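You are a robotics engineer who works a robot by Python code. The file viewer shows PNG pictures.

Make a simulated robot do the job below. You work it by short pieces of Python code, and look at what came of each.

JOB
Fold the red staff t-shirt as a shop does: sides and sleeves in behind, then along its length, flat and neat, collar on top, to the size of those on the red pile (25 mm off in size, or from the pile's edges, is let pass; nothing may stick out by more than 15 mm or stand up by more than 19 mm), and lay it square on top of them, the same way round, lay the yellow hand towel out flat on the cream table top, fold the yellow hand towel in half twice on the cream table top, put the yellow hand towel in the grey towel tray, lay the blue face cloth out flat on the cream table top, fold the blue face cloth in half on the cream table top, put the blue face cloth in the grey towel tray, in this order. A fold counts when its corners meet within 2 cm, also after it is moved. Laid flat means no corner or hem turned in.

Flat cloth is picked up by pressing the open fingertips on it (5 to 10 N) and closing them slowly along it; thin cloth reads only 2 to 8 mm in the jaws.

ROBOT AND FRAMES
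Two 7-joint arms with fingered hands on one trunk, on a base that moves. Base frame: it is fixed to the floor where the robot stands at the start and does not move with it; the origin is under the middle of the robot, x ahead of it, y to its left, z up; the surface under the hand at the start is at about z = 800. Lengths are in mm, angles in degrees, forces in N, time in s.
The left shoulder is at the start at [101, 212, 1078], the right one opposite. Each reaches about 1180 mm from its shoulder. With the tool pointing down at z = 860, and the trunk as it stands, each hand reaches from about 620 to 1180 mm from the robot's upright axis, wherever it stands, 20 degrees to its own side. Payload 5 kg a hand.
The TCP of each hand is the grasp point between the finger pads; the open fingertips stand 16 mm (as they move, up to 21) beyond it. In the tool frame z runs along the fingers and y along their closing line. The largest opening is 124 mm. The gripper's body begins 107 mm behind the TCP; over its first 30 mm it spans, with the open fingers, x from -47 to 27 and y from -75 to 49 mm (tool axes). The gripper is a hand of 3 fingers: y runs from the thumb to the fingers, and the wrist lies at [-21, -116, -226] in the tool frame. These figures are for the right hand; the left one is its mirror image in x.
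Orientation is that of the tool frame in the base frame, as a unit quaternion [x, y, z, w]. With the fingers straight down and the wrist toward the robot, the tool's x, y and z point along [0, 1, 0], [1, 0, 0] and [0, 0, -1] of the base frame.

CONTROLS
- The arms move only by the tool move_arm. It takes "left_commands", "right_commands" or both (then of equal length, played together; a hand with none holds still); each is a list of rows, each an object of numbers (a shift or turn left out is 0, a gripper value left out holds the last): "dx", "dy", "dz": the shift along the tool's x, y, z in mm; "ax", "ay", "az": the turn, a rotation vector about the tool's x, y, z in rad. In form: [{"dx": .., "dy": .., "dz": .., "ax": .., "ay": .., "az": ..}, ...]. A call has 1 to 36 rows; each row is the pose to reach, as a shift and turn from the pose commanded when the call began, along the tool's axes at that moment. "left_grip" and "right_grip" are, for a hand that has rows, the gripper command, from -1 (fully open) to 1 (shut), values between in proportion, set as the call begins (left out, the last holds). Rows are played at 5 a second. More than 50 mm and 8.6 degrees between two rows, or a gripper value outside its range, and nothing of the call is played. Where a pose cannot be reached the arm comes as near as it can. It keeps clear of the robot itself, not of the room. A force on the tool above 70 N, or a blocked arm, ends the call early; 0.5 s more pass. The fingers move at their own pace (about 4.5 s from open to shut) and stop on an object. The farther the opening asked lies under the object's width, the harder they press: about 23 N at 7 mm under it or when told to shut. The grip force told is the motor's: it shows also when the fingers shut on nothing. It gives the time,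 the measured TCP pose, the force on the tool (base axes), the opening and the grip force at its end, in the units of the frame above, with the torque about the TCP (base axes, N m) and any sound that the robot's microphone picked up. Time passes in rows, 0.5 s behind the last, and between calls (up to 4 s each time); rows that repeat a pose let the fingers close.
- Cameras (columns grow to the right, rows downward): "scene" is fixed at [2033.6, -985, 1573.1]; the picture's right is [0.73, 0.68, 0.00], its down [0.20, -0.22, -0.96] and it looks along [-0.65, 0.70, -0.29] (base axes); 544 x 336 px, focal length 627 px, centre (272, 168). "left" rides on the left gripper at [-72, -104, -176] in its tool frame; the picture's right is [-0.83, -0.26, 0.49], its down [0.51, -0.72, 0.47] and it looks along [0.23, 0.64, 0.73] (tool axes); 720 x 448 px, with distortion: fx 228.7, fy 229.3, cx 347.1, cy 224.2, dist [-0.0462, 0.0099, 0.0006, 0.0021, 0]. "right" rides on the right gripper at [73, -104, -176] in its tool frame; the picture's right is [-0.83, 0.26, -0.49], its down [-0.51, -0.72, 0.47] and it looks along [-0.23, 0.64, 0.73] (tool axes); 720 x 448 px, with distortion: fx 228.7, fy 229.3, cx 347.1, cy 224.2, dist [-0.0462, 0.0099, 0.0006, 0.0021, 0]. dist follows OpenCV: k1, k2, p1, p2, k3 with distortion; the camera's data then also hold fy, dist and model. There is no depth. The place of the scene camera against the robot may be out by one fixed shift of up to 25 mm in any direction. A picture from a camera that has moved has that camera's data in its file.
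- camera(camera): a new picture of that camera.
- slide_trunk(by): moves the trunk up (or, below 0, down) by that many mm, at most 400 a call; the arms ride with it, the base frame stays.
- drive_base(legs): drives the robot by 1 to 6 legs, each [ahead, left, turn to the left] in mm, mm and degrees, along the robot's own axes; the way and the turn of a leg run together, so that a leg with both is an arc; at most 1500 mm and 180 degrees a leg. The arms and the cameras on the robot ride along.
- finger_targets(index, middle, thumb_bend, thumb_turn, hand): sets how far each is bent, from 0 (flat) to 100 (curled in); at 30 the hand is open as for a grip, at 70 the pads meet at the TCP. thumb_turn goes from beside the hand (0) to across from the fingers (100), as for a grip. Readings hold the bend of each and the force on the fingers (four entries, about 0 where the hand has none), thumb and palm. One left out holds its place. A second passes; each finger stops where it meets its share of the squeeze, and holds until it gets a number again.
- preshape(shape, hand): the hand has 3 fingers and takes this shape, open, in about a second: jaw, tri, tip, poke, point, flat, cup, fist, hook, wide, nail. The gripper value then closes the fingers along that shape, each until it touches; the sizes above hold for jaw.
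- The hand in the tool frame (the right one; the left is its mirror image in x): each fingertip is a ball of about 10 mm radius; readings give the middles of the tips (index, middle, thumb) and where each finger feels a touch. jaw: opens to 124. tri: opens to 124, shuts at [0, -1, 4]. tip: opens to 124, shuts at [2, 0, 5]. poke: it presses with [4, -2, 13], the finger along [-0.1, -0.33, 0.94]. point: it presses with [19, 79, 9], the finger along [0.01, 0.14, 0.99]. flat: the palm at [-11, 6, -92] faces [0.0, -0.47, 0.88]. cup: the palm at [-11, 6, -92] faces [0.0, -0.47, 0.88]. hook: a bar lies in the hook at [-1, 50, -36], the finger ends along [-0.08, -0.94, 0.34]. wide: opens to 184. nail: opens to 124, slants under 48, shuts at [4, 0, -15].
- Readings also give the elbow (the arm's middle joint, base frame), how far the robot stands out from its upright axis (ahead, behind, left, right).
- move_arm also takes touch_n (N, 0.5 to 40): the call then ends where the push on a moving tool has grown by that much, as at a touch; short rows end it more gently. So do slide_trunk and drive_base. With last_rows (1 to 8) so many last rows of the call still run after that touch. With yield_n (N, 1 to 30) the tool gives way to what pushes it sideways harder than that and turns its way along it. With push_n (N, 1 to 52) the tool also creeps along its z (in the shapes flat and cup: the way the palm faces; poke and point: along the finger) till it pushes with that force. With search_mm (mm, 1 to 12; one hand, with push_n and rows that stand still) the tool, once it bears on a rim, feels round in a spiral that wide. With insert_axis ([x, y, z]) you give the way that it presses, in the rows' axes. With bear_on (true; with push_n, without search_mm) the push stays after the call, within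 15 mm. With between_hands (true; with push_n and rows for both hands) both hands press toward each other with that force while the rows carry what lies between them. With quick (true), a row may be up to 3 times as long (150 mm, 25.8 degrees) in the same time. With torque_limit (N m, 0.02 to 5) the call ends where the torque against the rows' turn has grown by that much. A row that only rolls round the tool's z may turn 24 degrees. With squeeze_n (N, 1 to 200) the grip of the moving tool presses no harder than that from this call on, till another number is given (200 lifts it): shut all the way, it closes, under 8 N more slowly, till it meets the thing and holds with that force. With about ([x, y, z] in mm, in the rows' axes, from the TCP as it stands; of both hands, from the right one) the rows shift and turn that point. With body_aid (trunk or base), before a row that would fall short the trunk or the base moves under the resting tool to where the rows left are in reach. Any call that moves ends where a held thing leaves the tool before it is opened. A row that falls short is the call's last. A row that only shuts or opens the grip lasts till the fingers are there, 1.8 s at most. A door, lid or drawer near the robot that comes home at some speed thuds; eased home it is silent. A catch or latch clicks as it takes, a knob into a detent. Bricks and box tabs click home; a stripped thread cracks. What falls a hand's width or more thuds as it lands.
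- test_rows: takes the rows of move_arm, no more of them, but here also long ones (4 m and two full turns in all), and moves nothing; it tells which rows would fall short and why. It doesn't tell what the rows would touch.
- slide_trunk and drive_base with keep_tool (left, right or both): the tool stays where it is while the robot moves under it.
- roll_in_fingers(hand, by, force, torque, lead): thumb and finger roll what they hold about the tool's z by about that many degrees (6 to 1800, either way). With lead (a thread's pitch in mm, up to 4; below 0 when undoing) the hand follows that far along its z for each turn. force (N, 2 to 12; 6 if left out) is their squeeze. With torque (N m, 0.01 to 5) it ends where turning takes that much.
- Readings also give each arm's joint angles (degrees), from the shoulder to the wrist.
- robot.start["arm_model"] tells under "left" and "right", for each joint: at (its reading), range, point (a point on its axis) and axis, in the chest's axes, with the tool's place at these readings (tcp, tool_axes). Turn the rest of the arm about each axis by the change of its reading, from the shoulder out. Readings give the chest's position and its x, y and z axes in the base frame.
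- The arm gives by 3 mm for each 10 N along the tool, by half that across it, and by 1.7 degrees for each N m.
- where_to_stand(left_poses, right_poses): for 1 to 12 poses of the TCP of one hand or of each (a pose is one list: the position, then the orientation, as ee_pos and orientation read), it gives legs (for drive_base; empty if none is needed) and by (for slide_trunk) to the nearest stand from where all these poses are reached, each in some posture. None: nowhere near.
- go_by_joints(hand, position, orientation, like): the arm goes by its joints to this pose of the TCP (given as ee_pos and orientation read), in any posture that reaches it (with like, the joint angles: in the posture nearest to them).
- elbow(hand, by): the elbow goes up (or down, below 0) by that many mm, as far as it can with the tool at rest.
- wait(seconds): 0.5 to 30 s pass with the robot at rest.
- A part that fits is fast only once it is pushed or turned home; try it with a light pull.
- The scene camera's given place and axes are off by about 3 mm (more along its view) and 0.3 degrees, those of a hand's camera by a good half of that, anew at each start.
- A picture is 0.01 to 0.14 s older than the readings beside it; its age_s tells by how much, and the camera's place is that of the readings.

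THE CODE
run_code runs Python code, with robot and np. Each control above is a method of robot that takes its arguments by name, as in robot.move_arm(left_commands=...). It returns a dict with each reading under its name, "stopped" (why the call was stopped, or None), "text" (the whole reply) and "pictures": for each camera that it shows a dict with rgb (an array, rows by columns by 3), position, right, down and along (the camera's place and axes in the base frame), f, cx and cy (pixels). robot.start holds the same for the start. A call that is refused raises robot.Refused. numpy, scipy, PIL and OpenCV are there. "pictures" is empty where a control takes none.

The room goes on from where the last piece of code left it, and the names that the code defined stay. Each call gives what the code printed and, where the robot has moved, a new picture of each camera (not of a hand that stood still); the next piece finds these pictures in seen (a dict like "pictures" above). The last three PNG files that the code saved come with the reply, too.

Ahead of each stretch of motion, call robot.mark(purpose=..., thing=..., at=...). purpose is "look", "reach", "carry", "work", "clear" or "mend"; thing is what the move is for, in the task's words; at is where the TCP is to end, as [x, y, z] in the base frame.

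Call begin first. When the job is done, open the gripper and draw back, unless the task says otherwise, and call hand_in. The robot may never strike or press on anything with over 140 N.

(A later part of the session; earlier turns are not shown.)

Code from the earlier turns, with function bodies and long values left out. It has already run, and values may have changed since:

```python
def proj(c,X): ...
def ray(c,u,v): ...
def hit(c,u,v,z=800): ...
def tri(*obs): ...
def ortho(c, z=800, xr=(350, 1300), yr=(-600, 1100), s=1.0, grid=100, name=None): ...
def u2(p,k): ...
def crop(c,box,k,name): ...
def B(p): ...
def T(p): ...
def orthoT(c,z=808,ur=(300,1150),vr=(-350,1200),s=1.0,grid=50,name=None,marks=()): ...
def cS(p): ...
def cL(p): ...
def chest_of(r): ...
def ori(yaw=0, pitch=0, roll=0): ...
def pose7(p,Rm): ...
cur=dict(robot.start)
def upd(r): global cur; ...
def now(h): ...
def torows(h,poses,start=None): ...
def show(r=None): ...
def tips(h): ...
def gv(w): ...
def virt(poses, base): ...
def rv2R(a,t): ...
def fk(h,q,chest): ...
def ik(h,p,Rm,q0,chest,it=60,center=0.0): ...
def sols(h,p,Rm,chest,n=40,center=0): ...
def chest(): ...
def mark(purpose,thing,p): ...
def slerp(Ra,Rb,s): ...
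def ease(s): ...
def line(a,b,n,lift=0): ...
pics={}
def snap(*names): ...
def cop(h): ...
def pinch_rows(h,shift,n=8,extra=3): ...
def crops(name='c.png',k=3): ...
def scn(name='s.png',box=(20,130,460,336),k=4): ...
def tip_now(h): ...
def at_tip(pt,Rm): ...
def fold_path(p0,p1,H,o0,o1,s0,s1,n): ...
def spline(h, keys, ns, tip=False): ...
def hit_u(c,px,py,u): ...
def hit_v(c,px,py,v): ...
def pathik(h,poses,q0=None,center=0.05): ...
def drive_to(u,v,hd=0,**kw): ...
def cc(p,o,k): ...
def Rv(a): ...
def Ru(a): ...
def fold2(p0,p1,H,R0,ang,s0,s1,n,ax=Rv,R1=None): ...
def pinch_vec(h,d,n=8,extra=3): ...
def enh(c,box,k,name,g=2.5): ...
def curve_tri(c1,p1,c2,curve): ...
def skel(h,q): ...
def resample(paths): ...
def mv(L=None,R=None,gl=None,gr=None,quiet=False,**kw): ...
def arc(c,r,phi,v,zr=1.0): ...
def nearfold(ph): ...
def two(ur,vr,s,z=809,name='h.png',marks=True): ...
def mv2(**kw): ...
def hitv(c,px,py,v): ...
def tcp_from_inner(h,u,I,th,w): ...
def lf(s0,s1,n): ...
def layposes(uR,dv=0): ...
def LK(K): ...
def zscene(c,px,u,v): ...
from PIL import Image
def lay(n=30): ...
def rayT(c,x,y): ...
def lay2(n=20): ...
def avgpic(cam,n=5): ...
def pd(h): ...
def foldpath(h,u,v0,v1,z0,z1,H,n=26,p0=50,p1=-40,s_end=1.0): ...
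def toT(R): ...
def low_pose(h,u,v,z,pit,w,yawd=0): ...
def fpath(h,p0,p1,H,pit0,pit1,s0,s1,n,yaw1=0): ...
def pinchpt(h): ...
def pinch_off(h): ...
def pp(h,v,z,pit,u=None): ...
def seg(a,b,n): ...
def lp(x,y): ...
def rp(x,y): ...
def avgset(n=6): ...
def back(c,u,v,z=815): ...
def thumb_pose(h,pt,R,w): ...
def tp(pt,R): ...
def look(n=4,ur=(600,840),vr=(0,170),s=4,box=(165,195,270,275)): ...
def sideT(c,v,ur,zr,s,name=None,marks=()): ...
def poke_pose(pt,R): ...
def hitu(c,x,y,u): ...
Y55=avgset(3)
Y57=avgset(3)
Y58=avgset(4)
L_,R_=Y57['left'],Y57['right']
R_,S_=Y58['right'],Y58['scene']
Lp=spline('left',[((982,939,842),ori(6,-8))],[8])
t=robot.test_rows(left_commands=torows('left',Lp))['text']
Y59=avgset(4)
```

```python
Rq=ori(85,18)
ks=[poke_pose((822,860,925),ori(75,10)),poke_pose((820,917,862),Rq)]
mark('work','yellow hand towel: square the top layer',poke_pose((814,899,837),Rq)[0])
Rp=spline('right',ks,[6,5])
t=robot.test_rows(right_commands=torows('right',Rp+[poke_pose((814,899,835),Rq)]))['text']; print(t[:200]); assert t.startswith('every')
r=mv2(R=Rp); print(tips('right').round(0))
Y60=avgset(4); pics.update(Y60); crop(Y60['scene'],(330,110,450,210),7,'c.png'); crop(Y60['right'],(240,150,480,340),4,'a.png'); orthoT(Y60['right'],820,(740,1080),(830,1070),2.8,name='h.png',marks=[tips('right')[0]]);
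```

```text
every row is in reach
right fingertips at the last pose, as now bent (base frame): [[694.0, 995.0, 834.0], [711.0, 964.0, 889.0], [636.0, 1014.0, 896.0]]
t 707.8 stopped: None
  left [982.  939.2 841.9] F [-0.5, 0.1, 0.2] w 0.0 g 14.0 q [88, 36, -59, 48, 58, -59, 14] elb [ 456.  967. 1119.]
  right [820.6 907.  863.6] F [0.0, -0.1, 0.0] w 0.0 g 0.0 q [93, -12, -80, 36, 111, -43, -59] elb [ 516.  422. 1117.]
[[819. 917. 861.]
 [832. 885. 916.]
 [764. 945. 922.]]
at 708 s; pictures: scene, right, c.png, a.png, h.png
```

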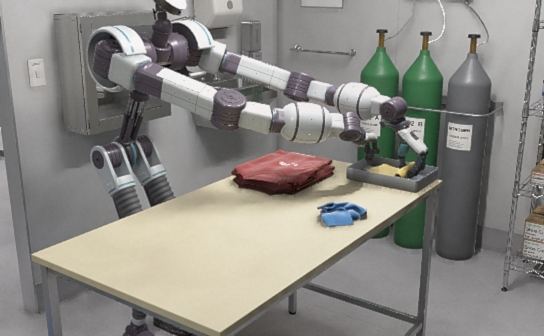

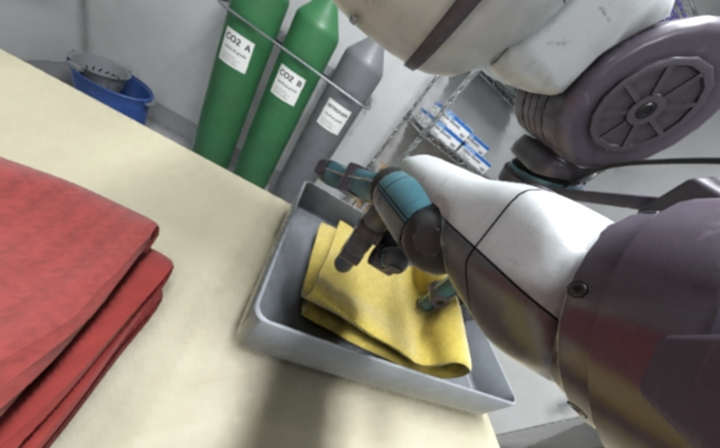

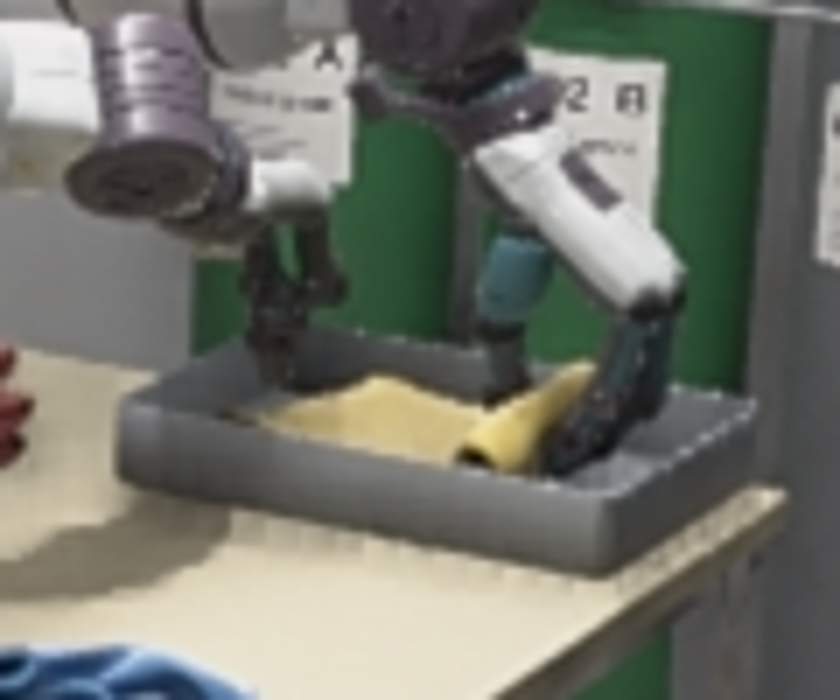

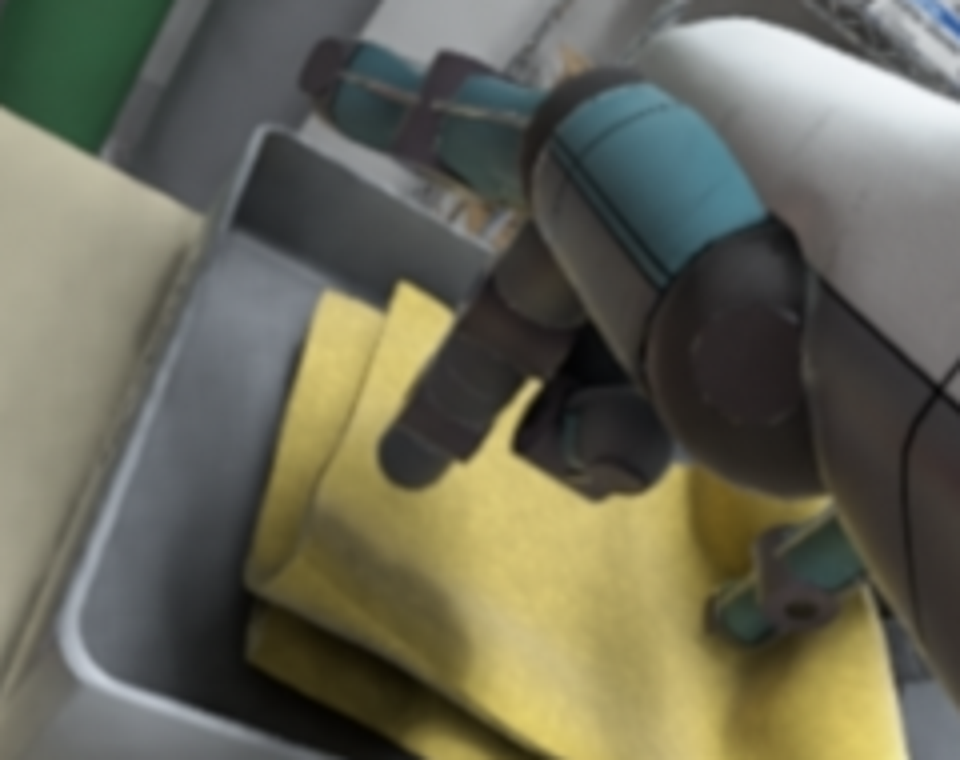

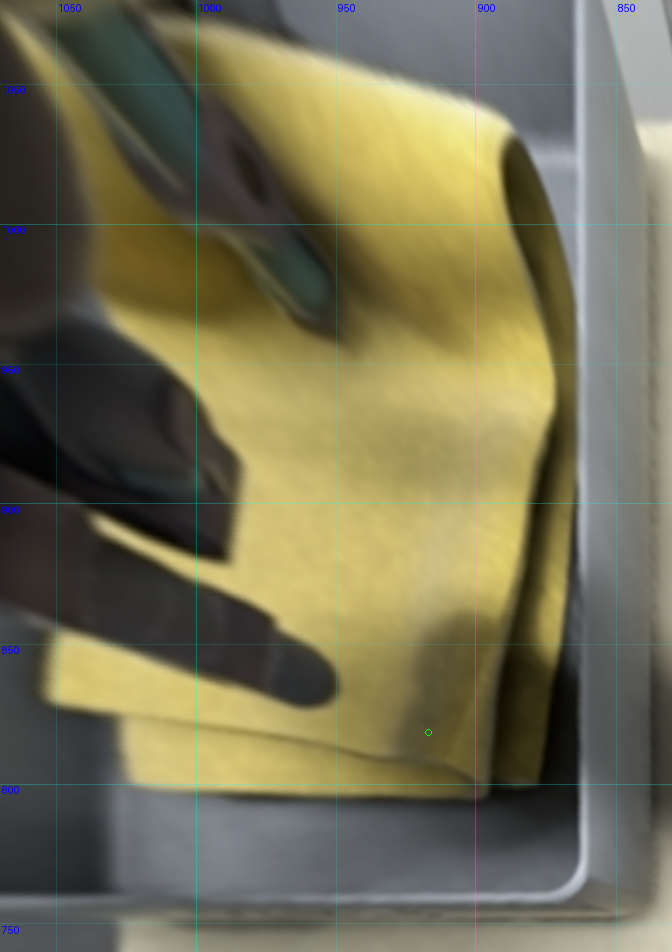

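```python
ks=[poke_pose(p_,Rq) for p_ in [(821,917,846),(820,915,836),(814,897,836)]]
r=mv2(R=spline('right',ks,[2,2,5])); print(tips('right').round(0))
def lookT(n=4):
    Y=avgset(n); pics.update(Y); crop(Y['scene'],(330,110,450,210),7,'c.png'); crop(Y['right'],(240,150,480,340),4,'a.png'); orthoT(Y['right'],820,(740,1080),(830,1070),2.8,name='h.png',marks=[tips('right')[0]]); print(T(Y['right']['position']).round(0)); return Y
Y61=lookT()
```

```text
t 710.1 stopped: None
  left [982.  939.2 841.9] F [-0.6, -0.1, 0.2] w 0.0 g 14.5 q [88, 36, -59, 48, 58, -59, 14] elb [ 456.  967. 1119.]
  right [816.8 887.  838.7] F [0.0, 0.1, 0.3] w 0.0 g 0.0 q [92, -9, -83, 41, 114, -40, -60] elb [ 519.  394. 1105.]
[[816. 899. 836.]
 [828. 864. 891.]
 [768. 923. 888.]]
[731. 741. 974.]
at 710 s; pictures: scene, right, c.png, a.png, h.png
```

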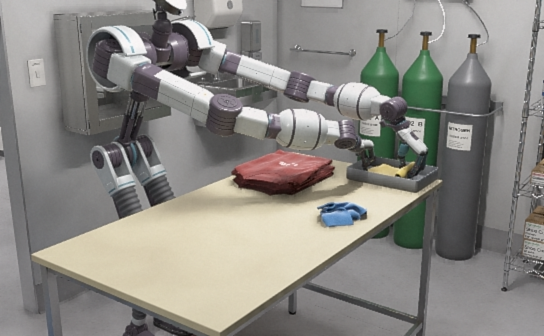

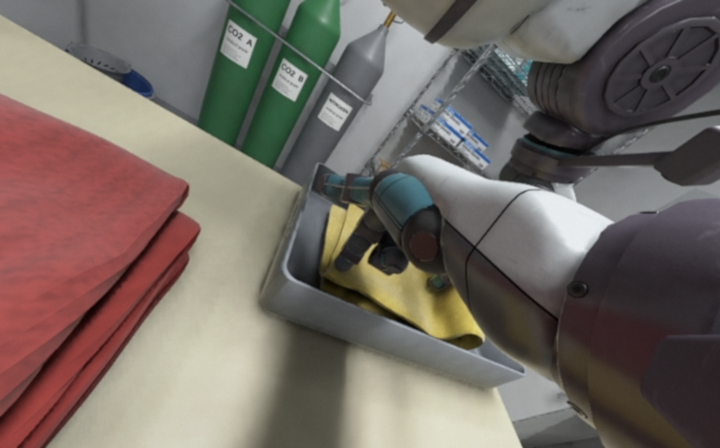

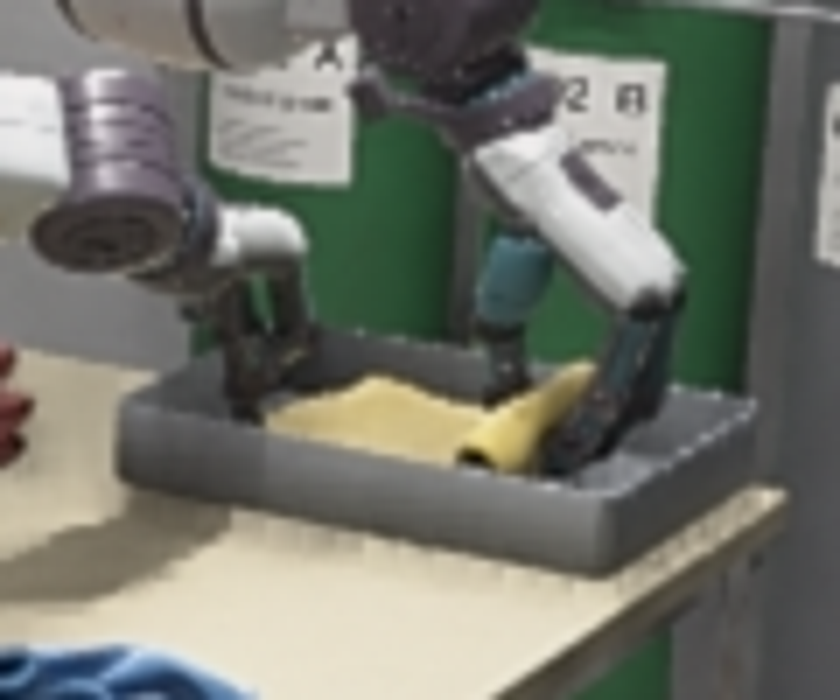

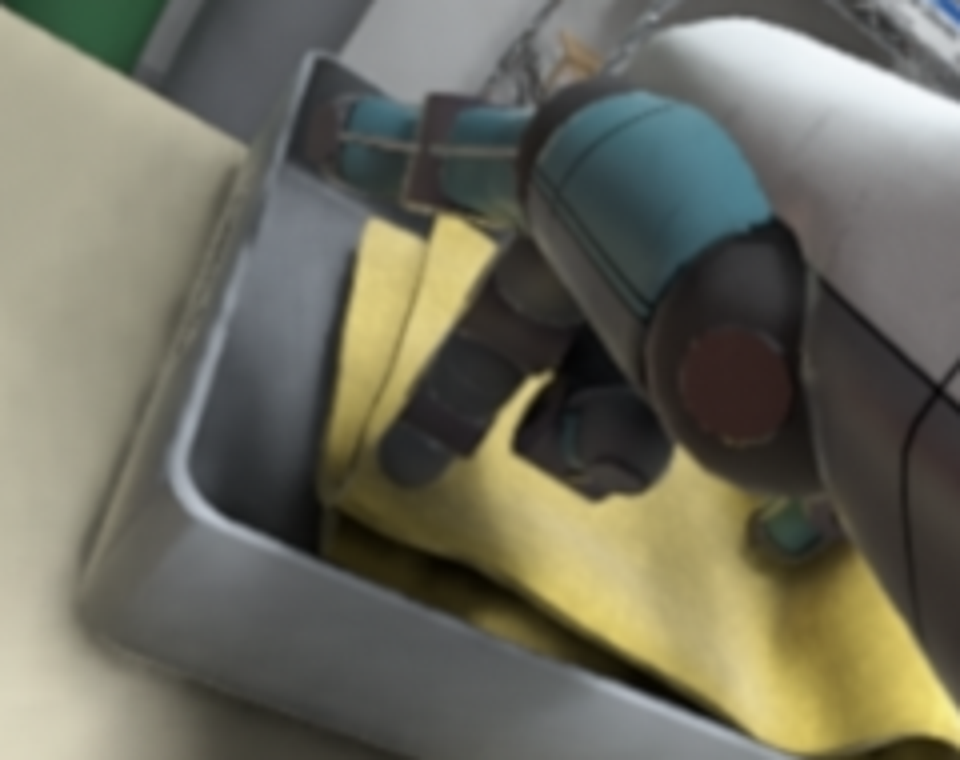

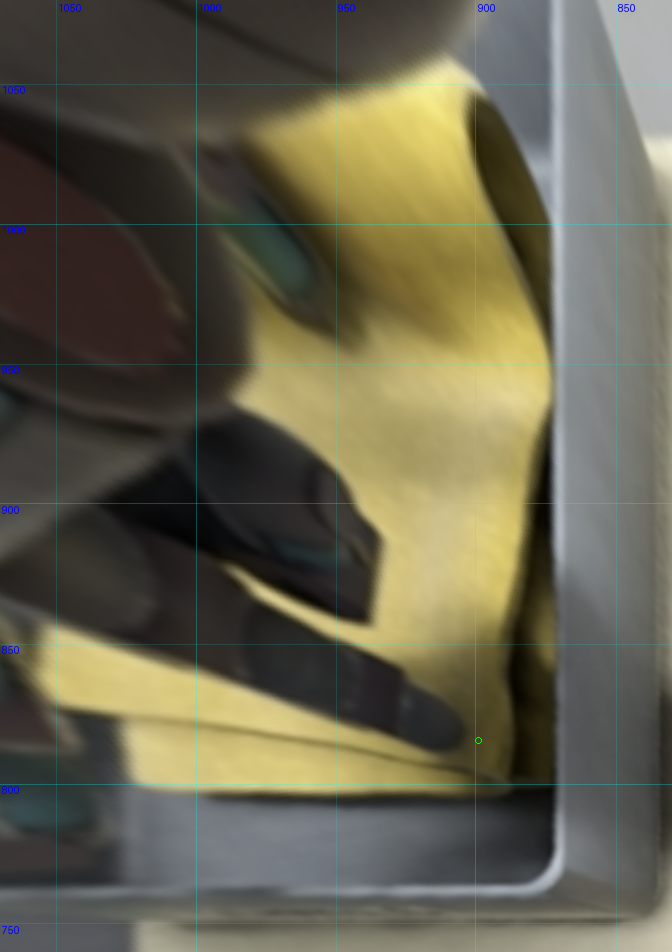

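```python
ks=[poke_pose(p_,Rq) for p_ in [(816,899,833),(812,886,833)]]
r=mv2(R=spline('right',ks,[2,4])); print(tips('right').round(0))
Y62=lookT()
a=crop(Y60['scene'],(360,152,400,180),12,'c.png'); b=crop(Y62['scene'],(360,152,400,180),12,'c.png')
I=Image.new('RGB',(a.width,a.height*2)); I.paste(a,(0,0)); I.paste(b,(0,a.height)); I.save('c.png')
```

```text
t 711.8 stopped: None
  left [982.1 939.3 841.7] F [-0.5, 0.0, 0.3] w 0.0 g 14.2 q [88, 36, -59, 48, 58, -59, 14] elb [ 456.  967. 1119.]
  right [812.8 874.1 835.8] F [-0.1, 0.1, 0.0] w 0.0 g 0.2 q [92, -7, -83, 44, 113, -40, -59] elb [ 522.  375. 1100.]
[[811. 886. 833.]
 [824. 851. 888.]
 [764. 909. 885.]]
[728. 727. 971.]
at 712 s; pictures: scene, right, a.png, h.png, c.png
```

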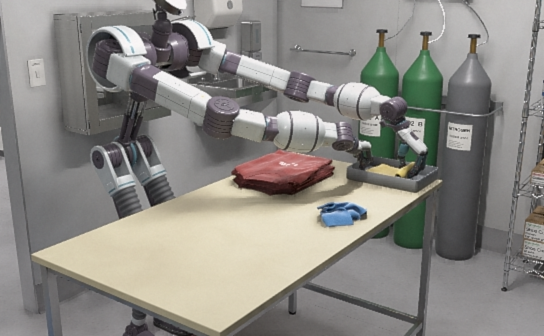

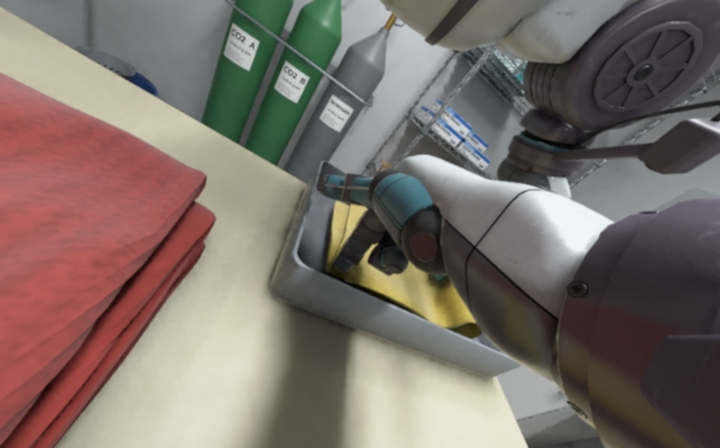

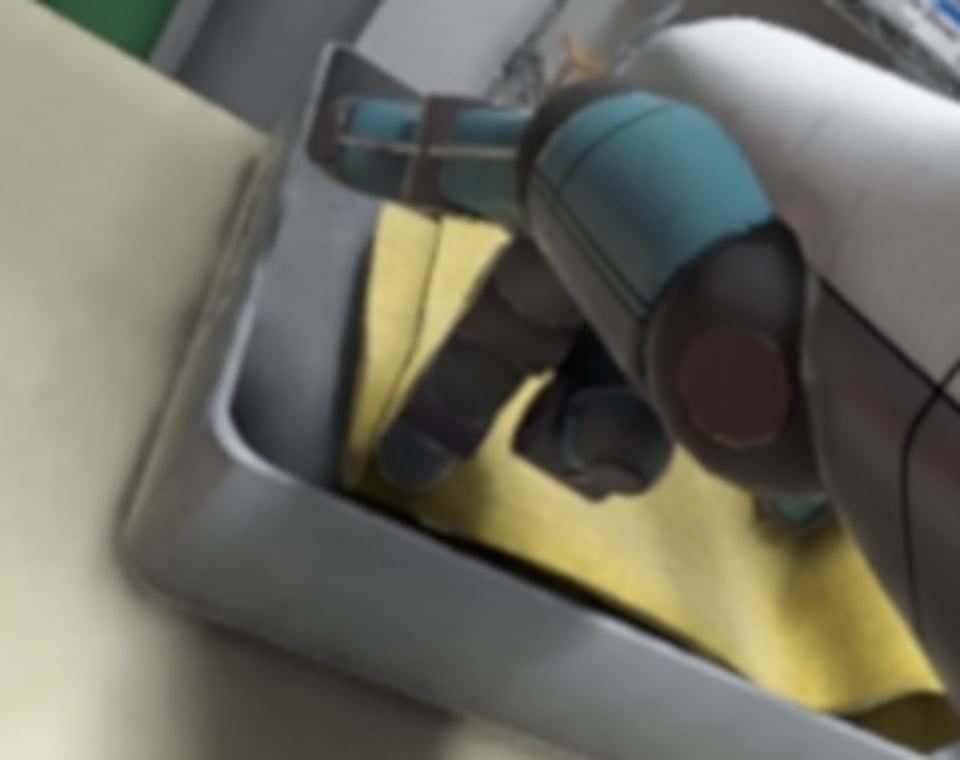

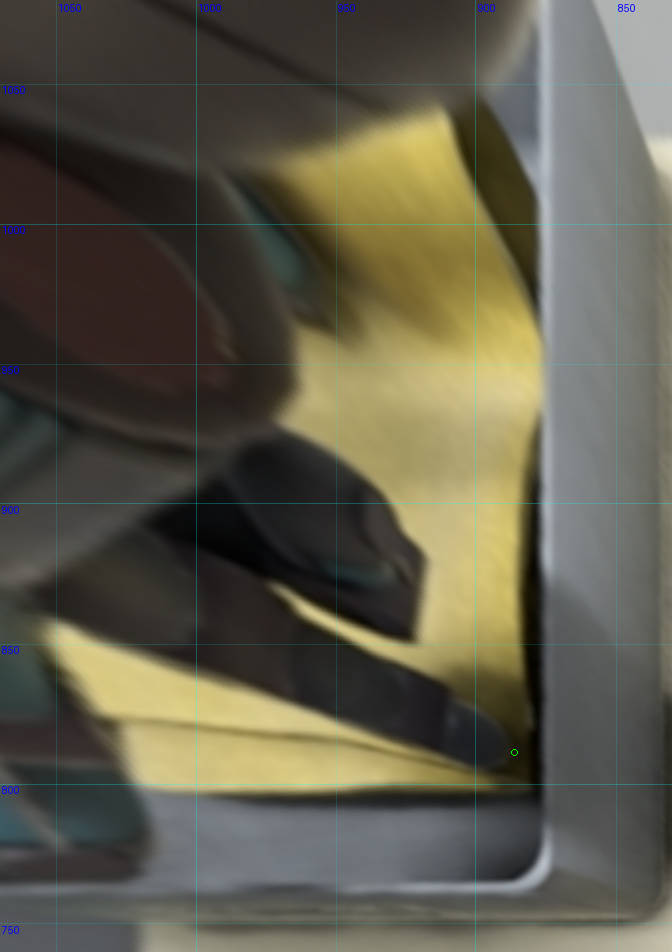

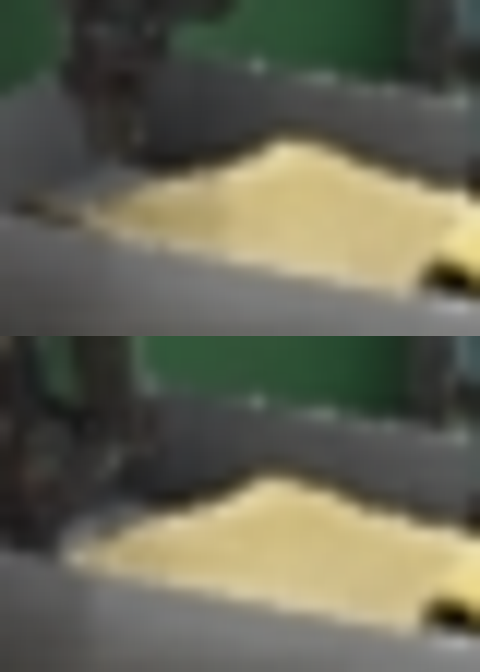

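```python
Y63=avgset(5); pics.update(Y63)
Image.fromarray(Y63['left']['rgb']).resize((1440,896),Image.BICUBIC).save('a.png')
Image.fromarray(Y63['right']['rgb']).resize((1440,896),Image.BICUBIC).save('b.png')
Image.fromarray(Y63['scene']['rgb']).resize((1632,1008),Image.BICUBIC).save('c.png')
print(now('left')[0].round(0), tips('left').round(0), now('right')[0].round(0), tips('right').round(0), pd('left'))
print(T(Y63['left']['position']).round(0),T(Y63['right']['position']).round(0),T(Y63['scene']['position']).round(0))
print({k:v for k,v in cur.items() if k not in ('text',)})
```

```text
inger forces': [0.0, 0.1, 0.0, 0.0, 0.0, 0.0], 'left_fingertips': [[-8.4, 5.5, 5.1], [15.9, 6.4, 7.0], [2.9, -21.3, 4.2]], 'left_joint angles': [88.5, 36.5, -59.1, 47.6, 58.3, -58.9, 14.5], 'left_elbow': [331.0, 1016.1, 1119.0], 'right_ee_pos': [696.8, 969.1, 835.8], 'right_orientation': [-0.02, 0.987, 0.159, -0.003], 'right_contact_force': [-0.1, 0.1, 0.0], 'right_moment': [-0.02, -0.02, -0.02], 'right_gripper_width': 0.0, 'right_grip_force': 0.2, 'right_shape': 'poke', 'right_bend': [64.0, 93.0, 0.0, 8.0], 'right_finger forces': [0.0, 0.1, 0.0, 0.0, 0.0, 0.1], 'right_fingertips': [[2.4, 10.4, 6.5], [-13.1, -4.4, -56.1], [52.0, 44.9, -37.0]], 'right_joint angles': [91.5, -6.7, -83.1, 44.0, 113.2, -39.8, -58.9], 'right_elbow': [471.0, 437.0, 1100.1], 'trunk travel left (down, up)': [-467.0, 97.0], 'robot x, y, heading': [-40.5, 495.7, 7.4], 'stands out': [1030.0, 260.0, 560.0, 280.0], 'chest position': [4.0, 498.6, 1283.1], 'chest axes': [[0.9067, 0.1156, -0.4056], [-0.1265, 0.992, -0.0001], [0.4024, 0.0514, 0.914]], 'pictures': {'scene': {'position': array([2033.6, -985. , 1573.1]), 'right': array([0.7314, 0.6819, 0.    ]), 'down': array([ 0.201 , -0.2156, -0.9556]), 'along': array([-0.6516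,  0.699 , -0.2947]), 'f': 627.0, 'cx': 272.0, 'cy': 168.0, 'age_s': 0.12, 'rgb': array([[[178, 176, 176],
        [186, 184, 184],
        [188, 185, 185],
        ...,
        [134, 142, 141],
        [188, 193, 191],
        [195, 194, 193]],

       [[178, 175, 176],
        [187, 185, 185],
        [187, 185, 185],
        ...,
        [148, 153, 152],
        [194, 196, 195],
        [192, 192, 192]],

       [[175, 173, 173],
        [186, 183, 183],
        [187, 186, 185],
        ...,
        [157, 161, 160],
        [197, 197, 197],
        [195, 193, 193]],

       ...,

       [[152, 149, 151],
        [150, 147, 149],
        [151, 148, 150],
        ...,
        [153, 151, 153],
        [153, 152, 153],
        [153, 152, 153]],

       [[149, 146, 148],
        [148, 146, 147],
        [148, 146, 147],
        ...,
        [154, 153, 154],
        [153, 152, 153],
        [153, 152, 153]],

       [[150, 146, 149],
        [151, 148, 149],
        [149, 147, 148],
        ...,
        [156, 154, 154],
        [155, 153, 154],
        [154, 152, 154]]], shape=(336, 544, 3), dtype=uint8)}, 'right': {'position': array([ 524.1,  197.8, 1243.3]), 'right': array([ 0.2674, -0.8292,  0.4909]), 'down': array([-0.7218, -0.5099, -0.4681]), 'along': array([ 0.6385, -0.2292, -0.7348]), 'f': 228.7, 'cx': 347.1, 'cy': 224.2, 'fy': 229.3, 'dist': array([-0.0462,  0.0099,  0.0006,  0.0021,  0.    ]), 'model': 'radial', 'age_s': 0.033, 'rgb': array([[[241, 238, 218],
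        [241, 238, 218],
        [240, 238, 218],
        ...,
        [137, 139, 141],
        [137, 140, 141],
        [137, 139, 140]],

       [[241, 239, 218],
        [241, 239, 218],
        [241, 239, 219],
        ...,
        [136, 139, 140],
        [137, 140, 141],
        [136, 138, 140]],

       [[241, 239, 218],
        [242, 240, 218],
        [241, 240, 218],
        ...,
        [138, 140, 141],
        [139, 141, 142],
        [137, 140, 141]],

       ...,

       [[146,  71,  68],
        [145,  71,  68],
        [144,  70,  68],
        ...,
        [ 54,  44,  50],
        [ 54,  44,  50],
        [ 53,  44,  50]],

       [[149,  73,  70],
        [147,  72,  69],
        [147,  72,  70],
        ...,
        [ 54,  44,  50],
        [ 54,  44,  51],
        [ 52,  43,  50]],

       [[152,  74,  72],
        [151,  74,  72],
        [152,  76,  73],
        ...,
        [ 53,  44,  50],
        [ 54,  44,  51],
        [ 54,  45,  51]]], shape=(448, 720, 3), dtype=uint8)}, 'left': {'position': array([ 343.4,  431.8, 1252.1]), 'right': array([-0.2551, -0.8337, -0.4898]), 'down': array([-0.7222,  0.5011, -0.4768]), 'along': array([ 0.6429,  0.2321, -0.73  ]), 'f': 228.7, 'cx': 347.1, 'cy': 224.2, 'fy': 229.3, 'dist': array([-0.0462,  0.0099,  0.0006,  0.0021,  0.    ]), 'model': 'radial', 'age_s': 0.021, 'rgb': array([[[ 93,  98, 101],
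        [ 92,  99,  98],
        [ 92,  99,  99],
        ...,
        [157, 156, 155],
        [154, 154, 153],
        [157, 156, 157]],

       [[ 92,  97, 100],
        [ 92,  98,  99],
        [ 91,  96,  98],
        ...,
        [157, 157, 156],
        [157, 158, 156],
        [156, 158, 157]],

       [[ 91,  95,  98],
        [ 92,  99, 101],
        [ 95,  99, 102],
        ...,
        [158, 158, 157],
        [159, 160, 159],
        [159, 158, 160]],

       ...,

       [[ 47,  38,  43],
        [ 50,  39,  45],
        [ 47,  37,  43],
        ...,
        [ 96,  95,  97],
        [ 91,  89,  93],
        [ 91,  89,  95]],

       [[ 49,  40,  44],
        [ 50,  40,  45],
        [ 50,  40,  45],
        ...,
        [129, 131, 132],
        [101, 101, 104],
        [ 89,  86,  90]],

       [[ 51,  42,  47],
        [ 52,  43,  48],
        [ 54,  43,  49],
        ...,
        [160, 164, 164],
        [141, 143, 145],
        [ 99,  98, 100]]], shape=(448, 720, 3), dtype=uint8)}}, 'arm_model': {'left': {'at': [-4.92, 74.34, 86.32, 130.97, 92.46, -97.36, 25.97], 'range': [[-66.0, 170.0], [-23.0, 147.0], [-147.0, 147.0], [2.0, 144.0], [-164.0, 164.0], [-115.0, 115.0], [-172.0, 172.0]], 'point': [[20.0, 128.0, 0.0], [20.0, 211.7, 0.0], [16.7, 349.9, -38.6], [14.2, 682.0, -94.5], [34.8, 654.0, 47.1], [72.5, 525.5, 315.9], [125.4, 525.5, 300.6]], 'axis': [[0.0, -1.0, 0.0], [0.9963, 0.0, -0.0858], [0.0231, -0.9629, 0.2689], [0.989, -0.0173, -0.1472], [-0.1257, 0.4279, -0.895], [-0.1208, -0.9021, -0.4143], [-0.9605, 0.0008, 0.2784]], 'slides': [False, False, False, False, False, False, False], 'tcp': [300.4, 503.7, 205.0], 'tool_axes': [[-0.0012, 1.0, -0.007], [0.8003, 0.0051, 0.5995], [0.5995, -0.0049, -0.8003]]}, 'right': {'at': [148.16, 19.44, -83.92, 114.15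, 77.27, -96.51, 93.03], 'range': [[-66.0, 170.0], [-23.0, 147.0], [-147.0, 147.0], [2.0, 144.0], [-164.0, 164.0], [-115.0, 115.0], [-172.0, 172.0]], 'point': [[20.0, -127.9, 0.0], [20.0, -211.7, 0.0], [91.4, -259.5, 115.0], [261.0, -337.3, 395.3], [260.7, -194.3, 423.7], [222.8, 103.5, 417.6], [275.5, 103.6, 401.9]], 'axis': [[0.0, -1.0, 0.0], [0.8495, 0.0, -0.5275], [0.4974, -0.3329, 0.8011], [-0.8634, -0.0998, 0.4946], [-0.1262, 0.9918, -0.0201], [0.2864, 0.0559, 0.9565], [0.958, 0.0018, -0.2869]], 'slides': [False, False, False, False, False, False, False], 'tcp': [449.6, 125.2, 304.5], 'tool_axes': [[-0.0026, 1.0, -0.0024], [0.8057, 0.0035, 0.5924], [0.5924, -0.0004, -0.8057]]}}, "left joints allow a turn about the tool's z of": [30.0, -70.0], "right joints allow a turn about the tool's z of": [20.0, -20.0], 'left_mean force': [1.46, 0.33, 1.19], 'right_mean force': [0.04, 0.04, 0.34], 'left_touch': [None, None, [-4.9, -28.9, 16.4]], 'stopped in row 8 (left hand)': "the force on the tool changed by as much as was asked; the commanded pose now lies on the row's line, as far along as the tool got", 'left_still pressing with': 10, 'stopped in row 4 (left hand)': 'the held thing left the tool; the commanded pose is now the measured one', 'right hand out of reach, approached as far as the arm can': 'row 7 (row 7: joint 2 at its end (1 is at the shoulder); short by 6.0 mm and 1.0 degrees)', 'right_touch': [None, None, [4.8, -30.0, 16.9]], 'stopped in row 3 (left hand)': "the force on the tool changed by as much as was asked; the commanded pose now lies on the row's line, as far along as the tool got", 'stopped in row 5 (left hand)': "the force on the tool changed by as much as was asked; the commanded pose now lies on the row's line, as far along as the tool got", 'stopped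 in row 6 (left hand)': "the force on the tool changed by as much as was asked; the commanded pose now lies on the row's line, as far along as the tool got", 'left hand out of reach, approached as far as the arm can': 'row 12 (row 12: joint 2 at its end (1 is at the shoulder); short by 5.0 mm and 1.0 degrees)'}
at 712 s; pictures: a.png, b.png, c.png
```

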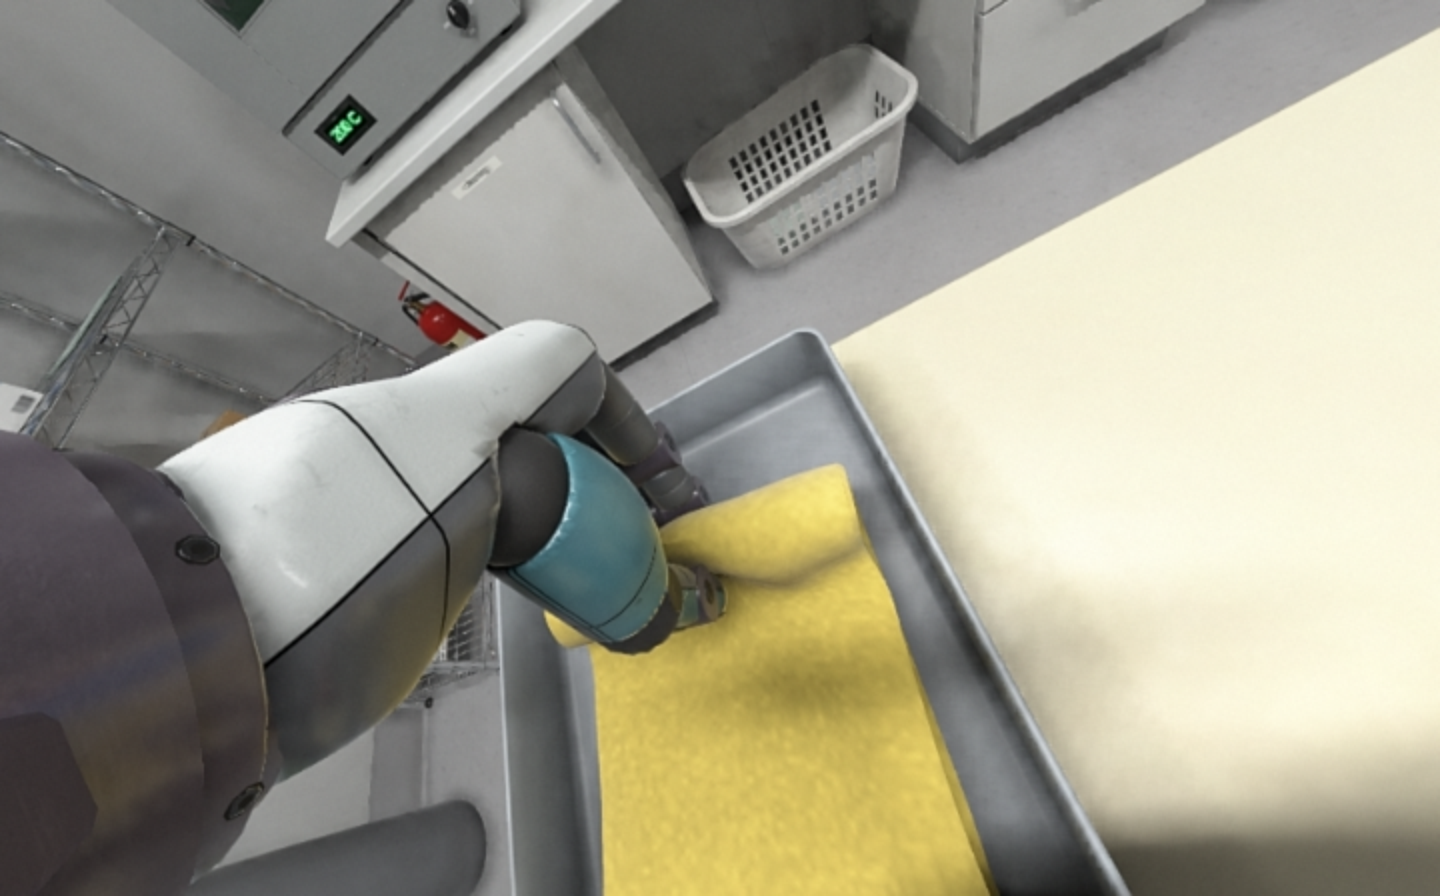

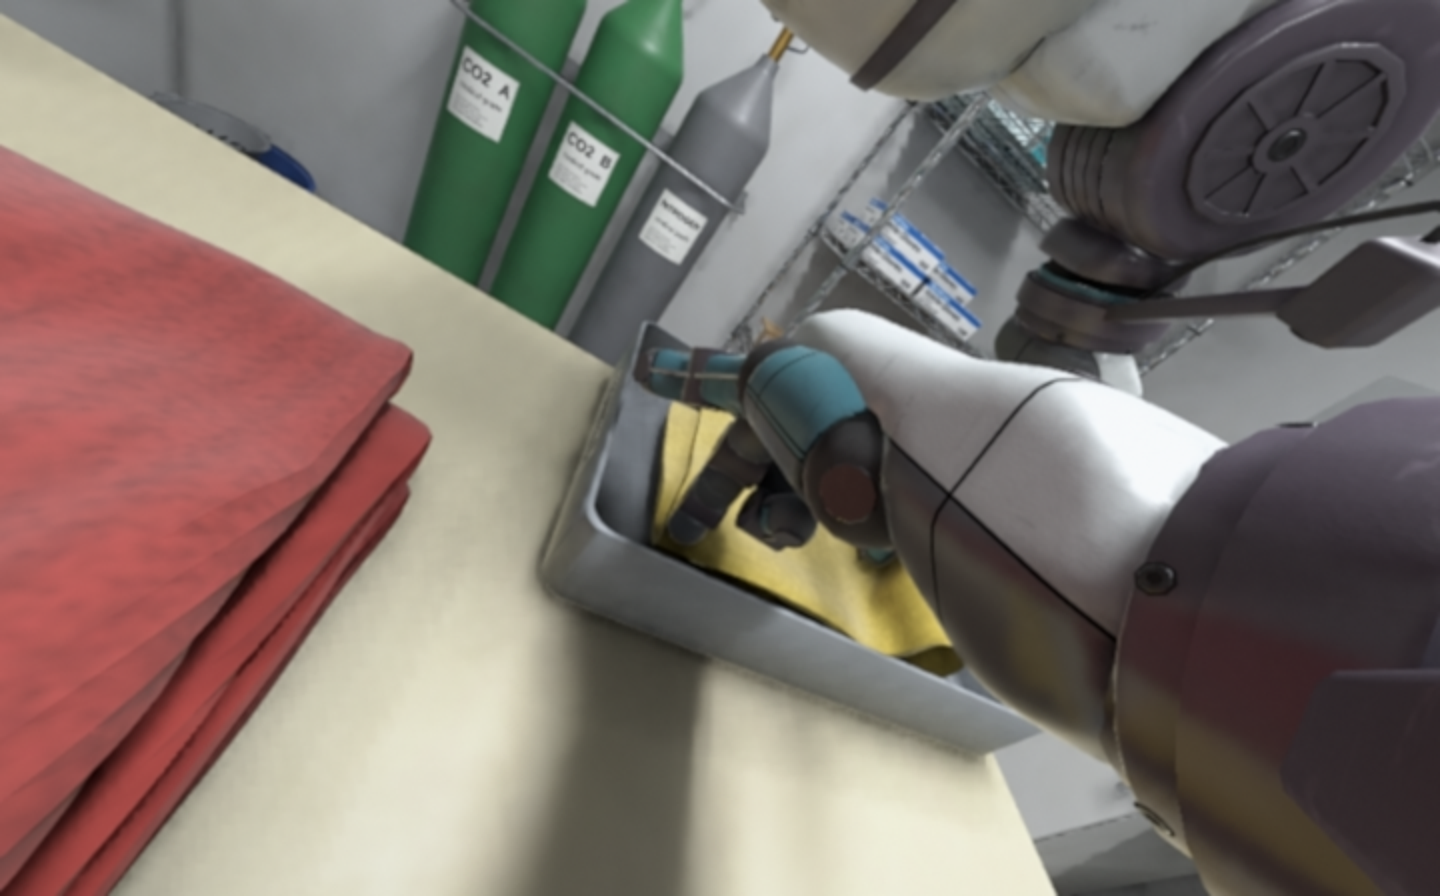

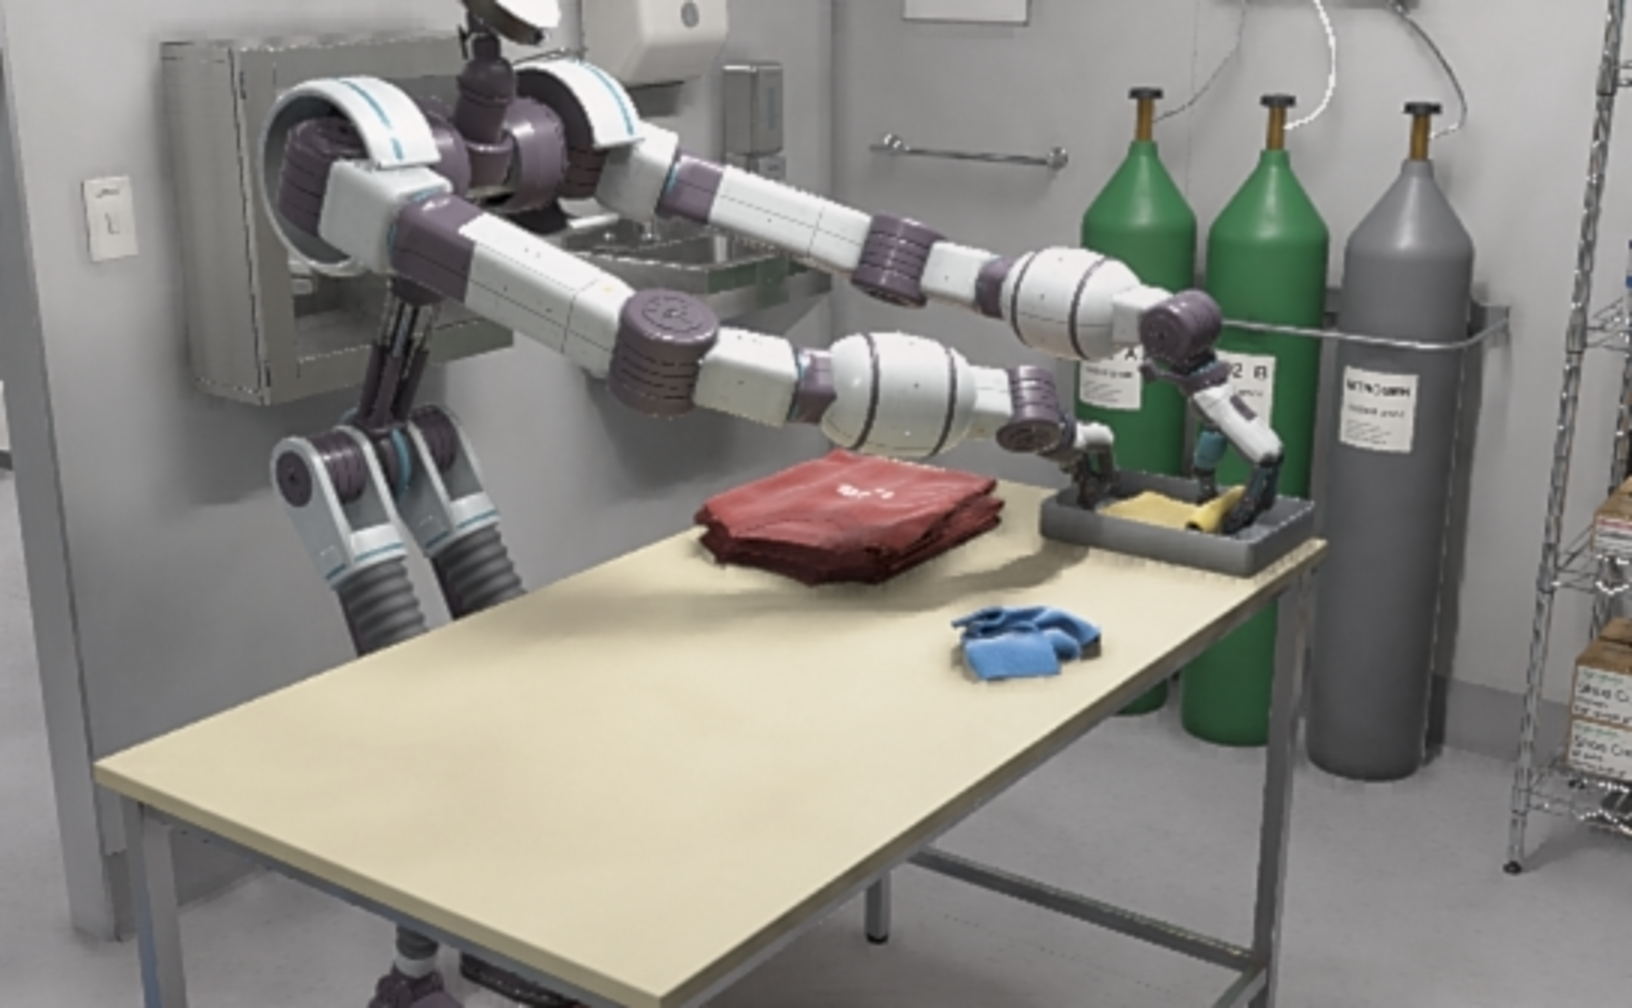

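```python
for k in range(56,64):
    Y=globals().get('Y%d'%k)
    if Y: print(k,[ (c,T(Y[c]['position']).round(0)) for c in Y if c!='scene'])
ims=[Image.fromarray(globals()['Y%d'%k]['right']['rgb']).crop((260,130,500,350)).resize((720,660),Image.BICUBIC) for k in (59,60,61,62)]
I=Image.new('RGB',(1440,1320))
for i,m in enumerate(ims): I.paste(m,((i%2)*720,(i//2)*660))
I.save('a.png')
Image.fromarray(Y55['left']['rgb']).resize((1440,896),Image.BICUBIC).save('b.png')
print(now('left')[0].round(0), tips('left').round(0), now('right')[0].round(0), tips('right').round(0), pd('left'),cur['left_gripper_width'])
```

```text
56 [('left', array([ 676.,  882., 1208.])), ('right', array([ 715.,  661., 1140.]))]
57 [('left', array([ 875.,  877., 1130.])), ('right', array([ 715.,  661., 1140.]))]
58 [('left', array([ 913.,  877., 1040.])), ('right', array([ 715.,  662., 1141.]))]
59 [('left', array([ 912.,  859., 1032.])), ('right', array([ 715.,  661., 1140.]))]
60 [('left', array([ 912.,  859., 1032.])), ('right', array([ 737.,  761., 1000.]))]
61 [('left', array([ 912.,  859., 1032.])), ('right', array([731., 741., 974.]))]
62 [('left', array([ 912.,  859., 1032.])), ('right', array([728., 727., 971.]))]
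63 [('left', array([ 912.,  859., 1032.])), ('right', array([728., 727., 971.]))]
[982. 939. 842.] [[988. 931. 836.]
 [986. 956. 834.]
 [960. 940. 841.]] [813. 874. 836.] [[811. 886. 833.]
 [824. 851. 888.]
 [764. 909. 885.]] [29.1 30.7] 0.0
at 712 s; pictures: a.png, b.png
```

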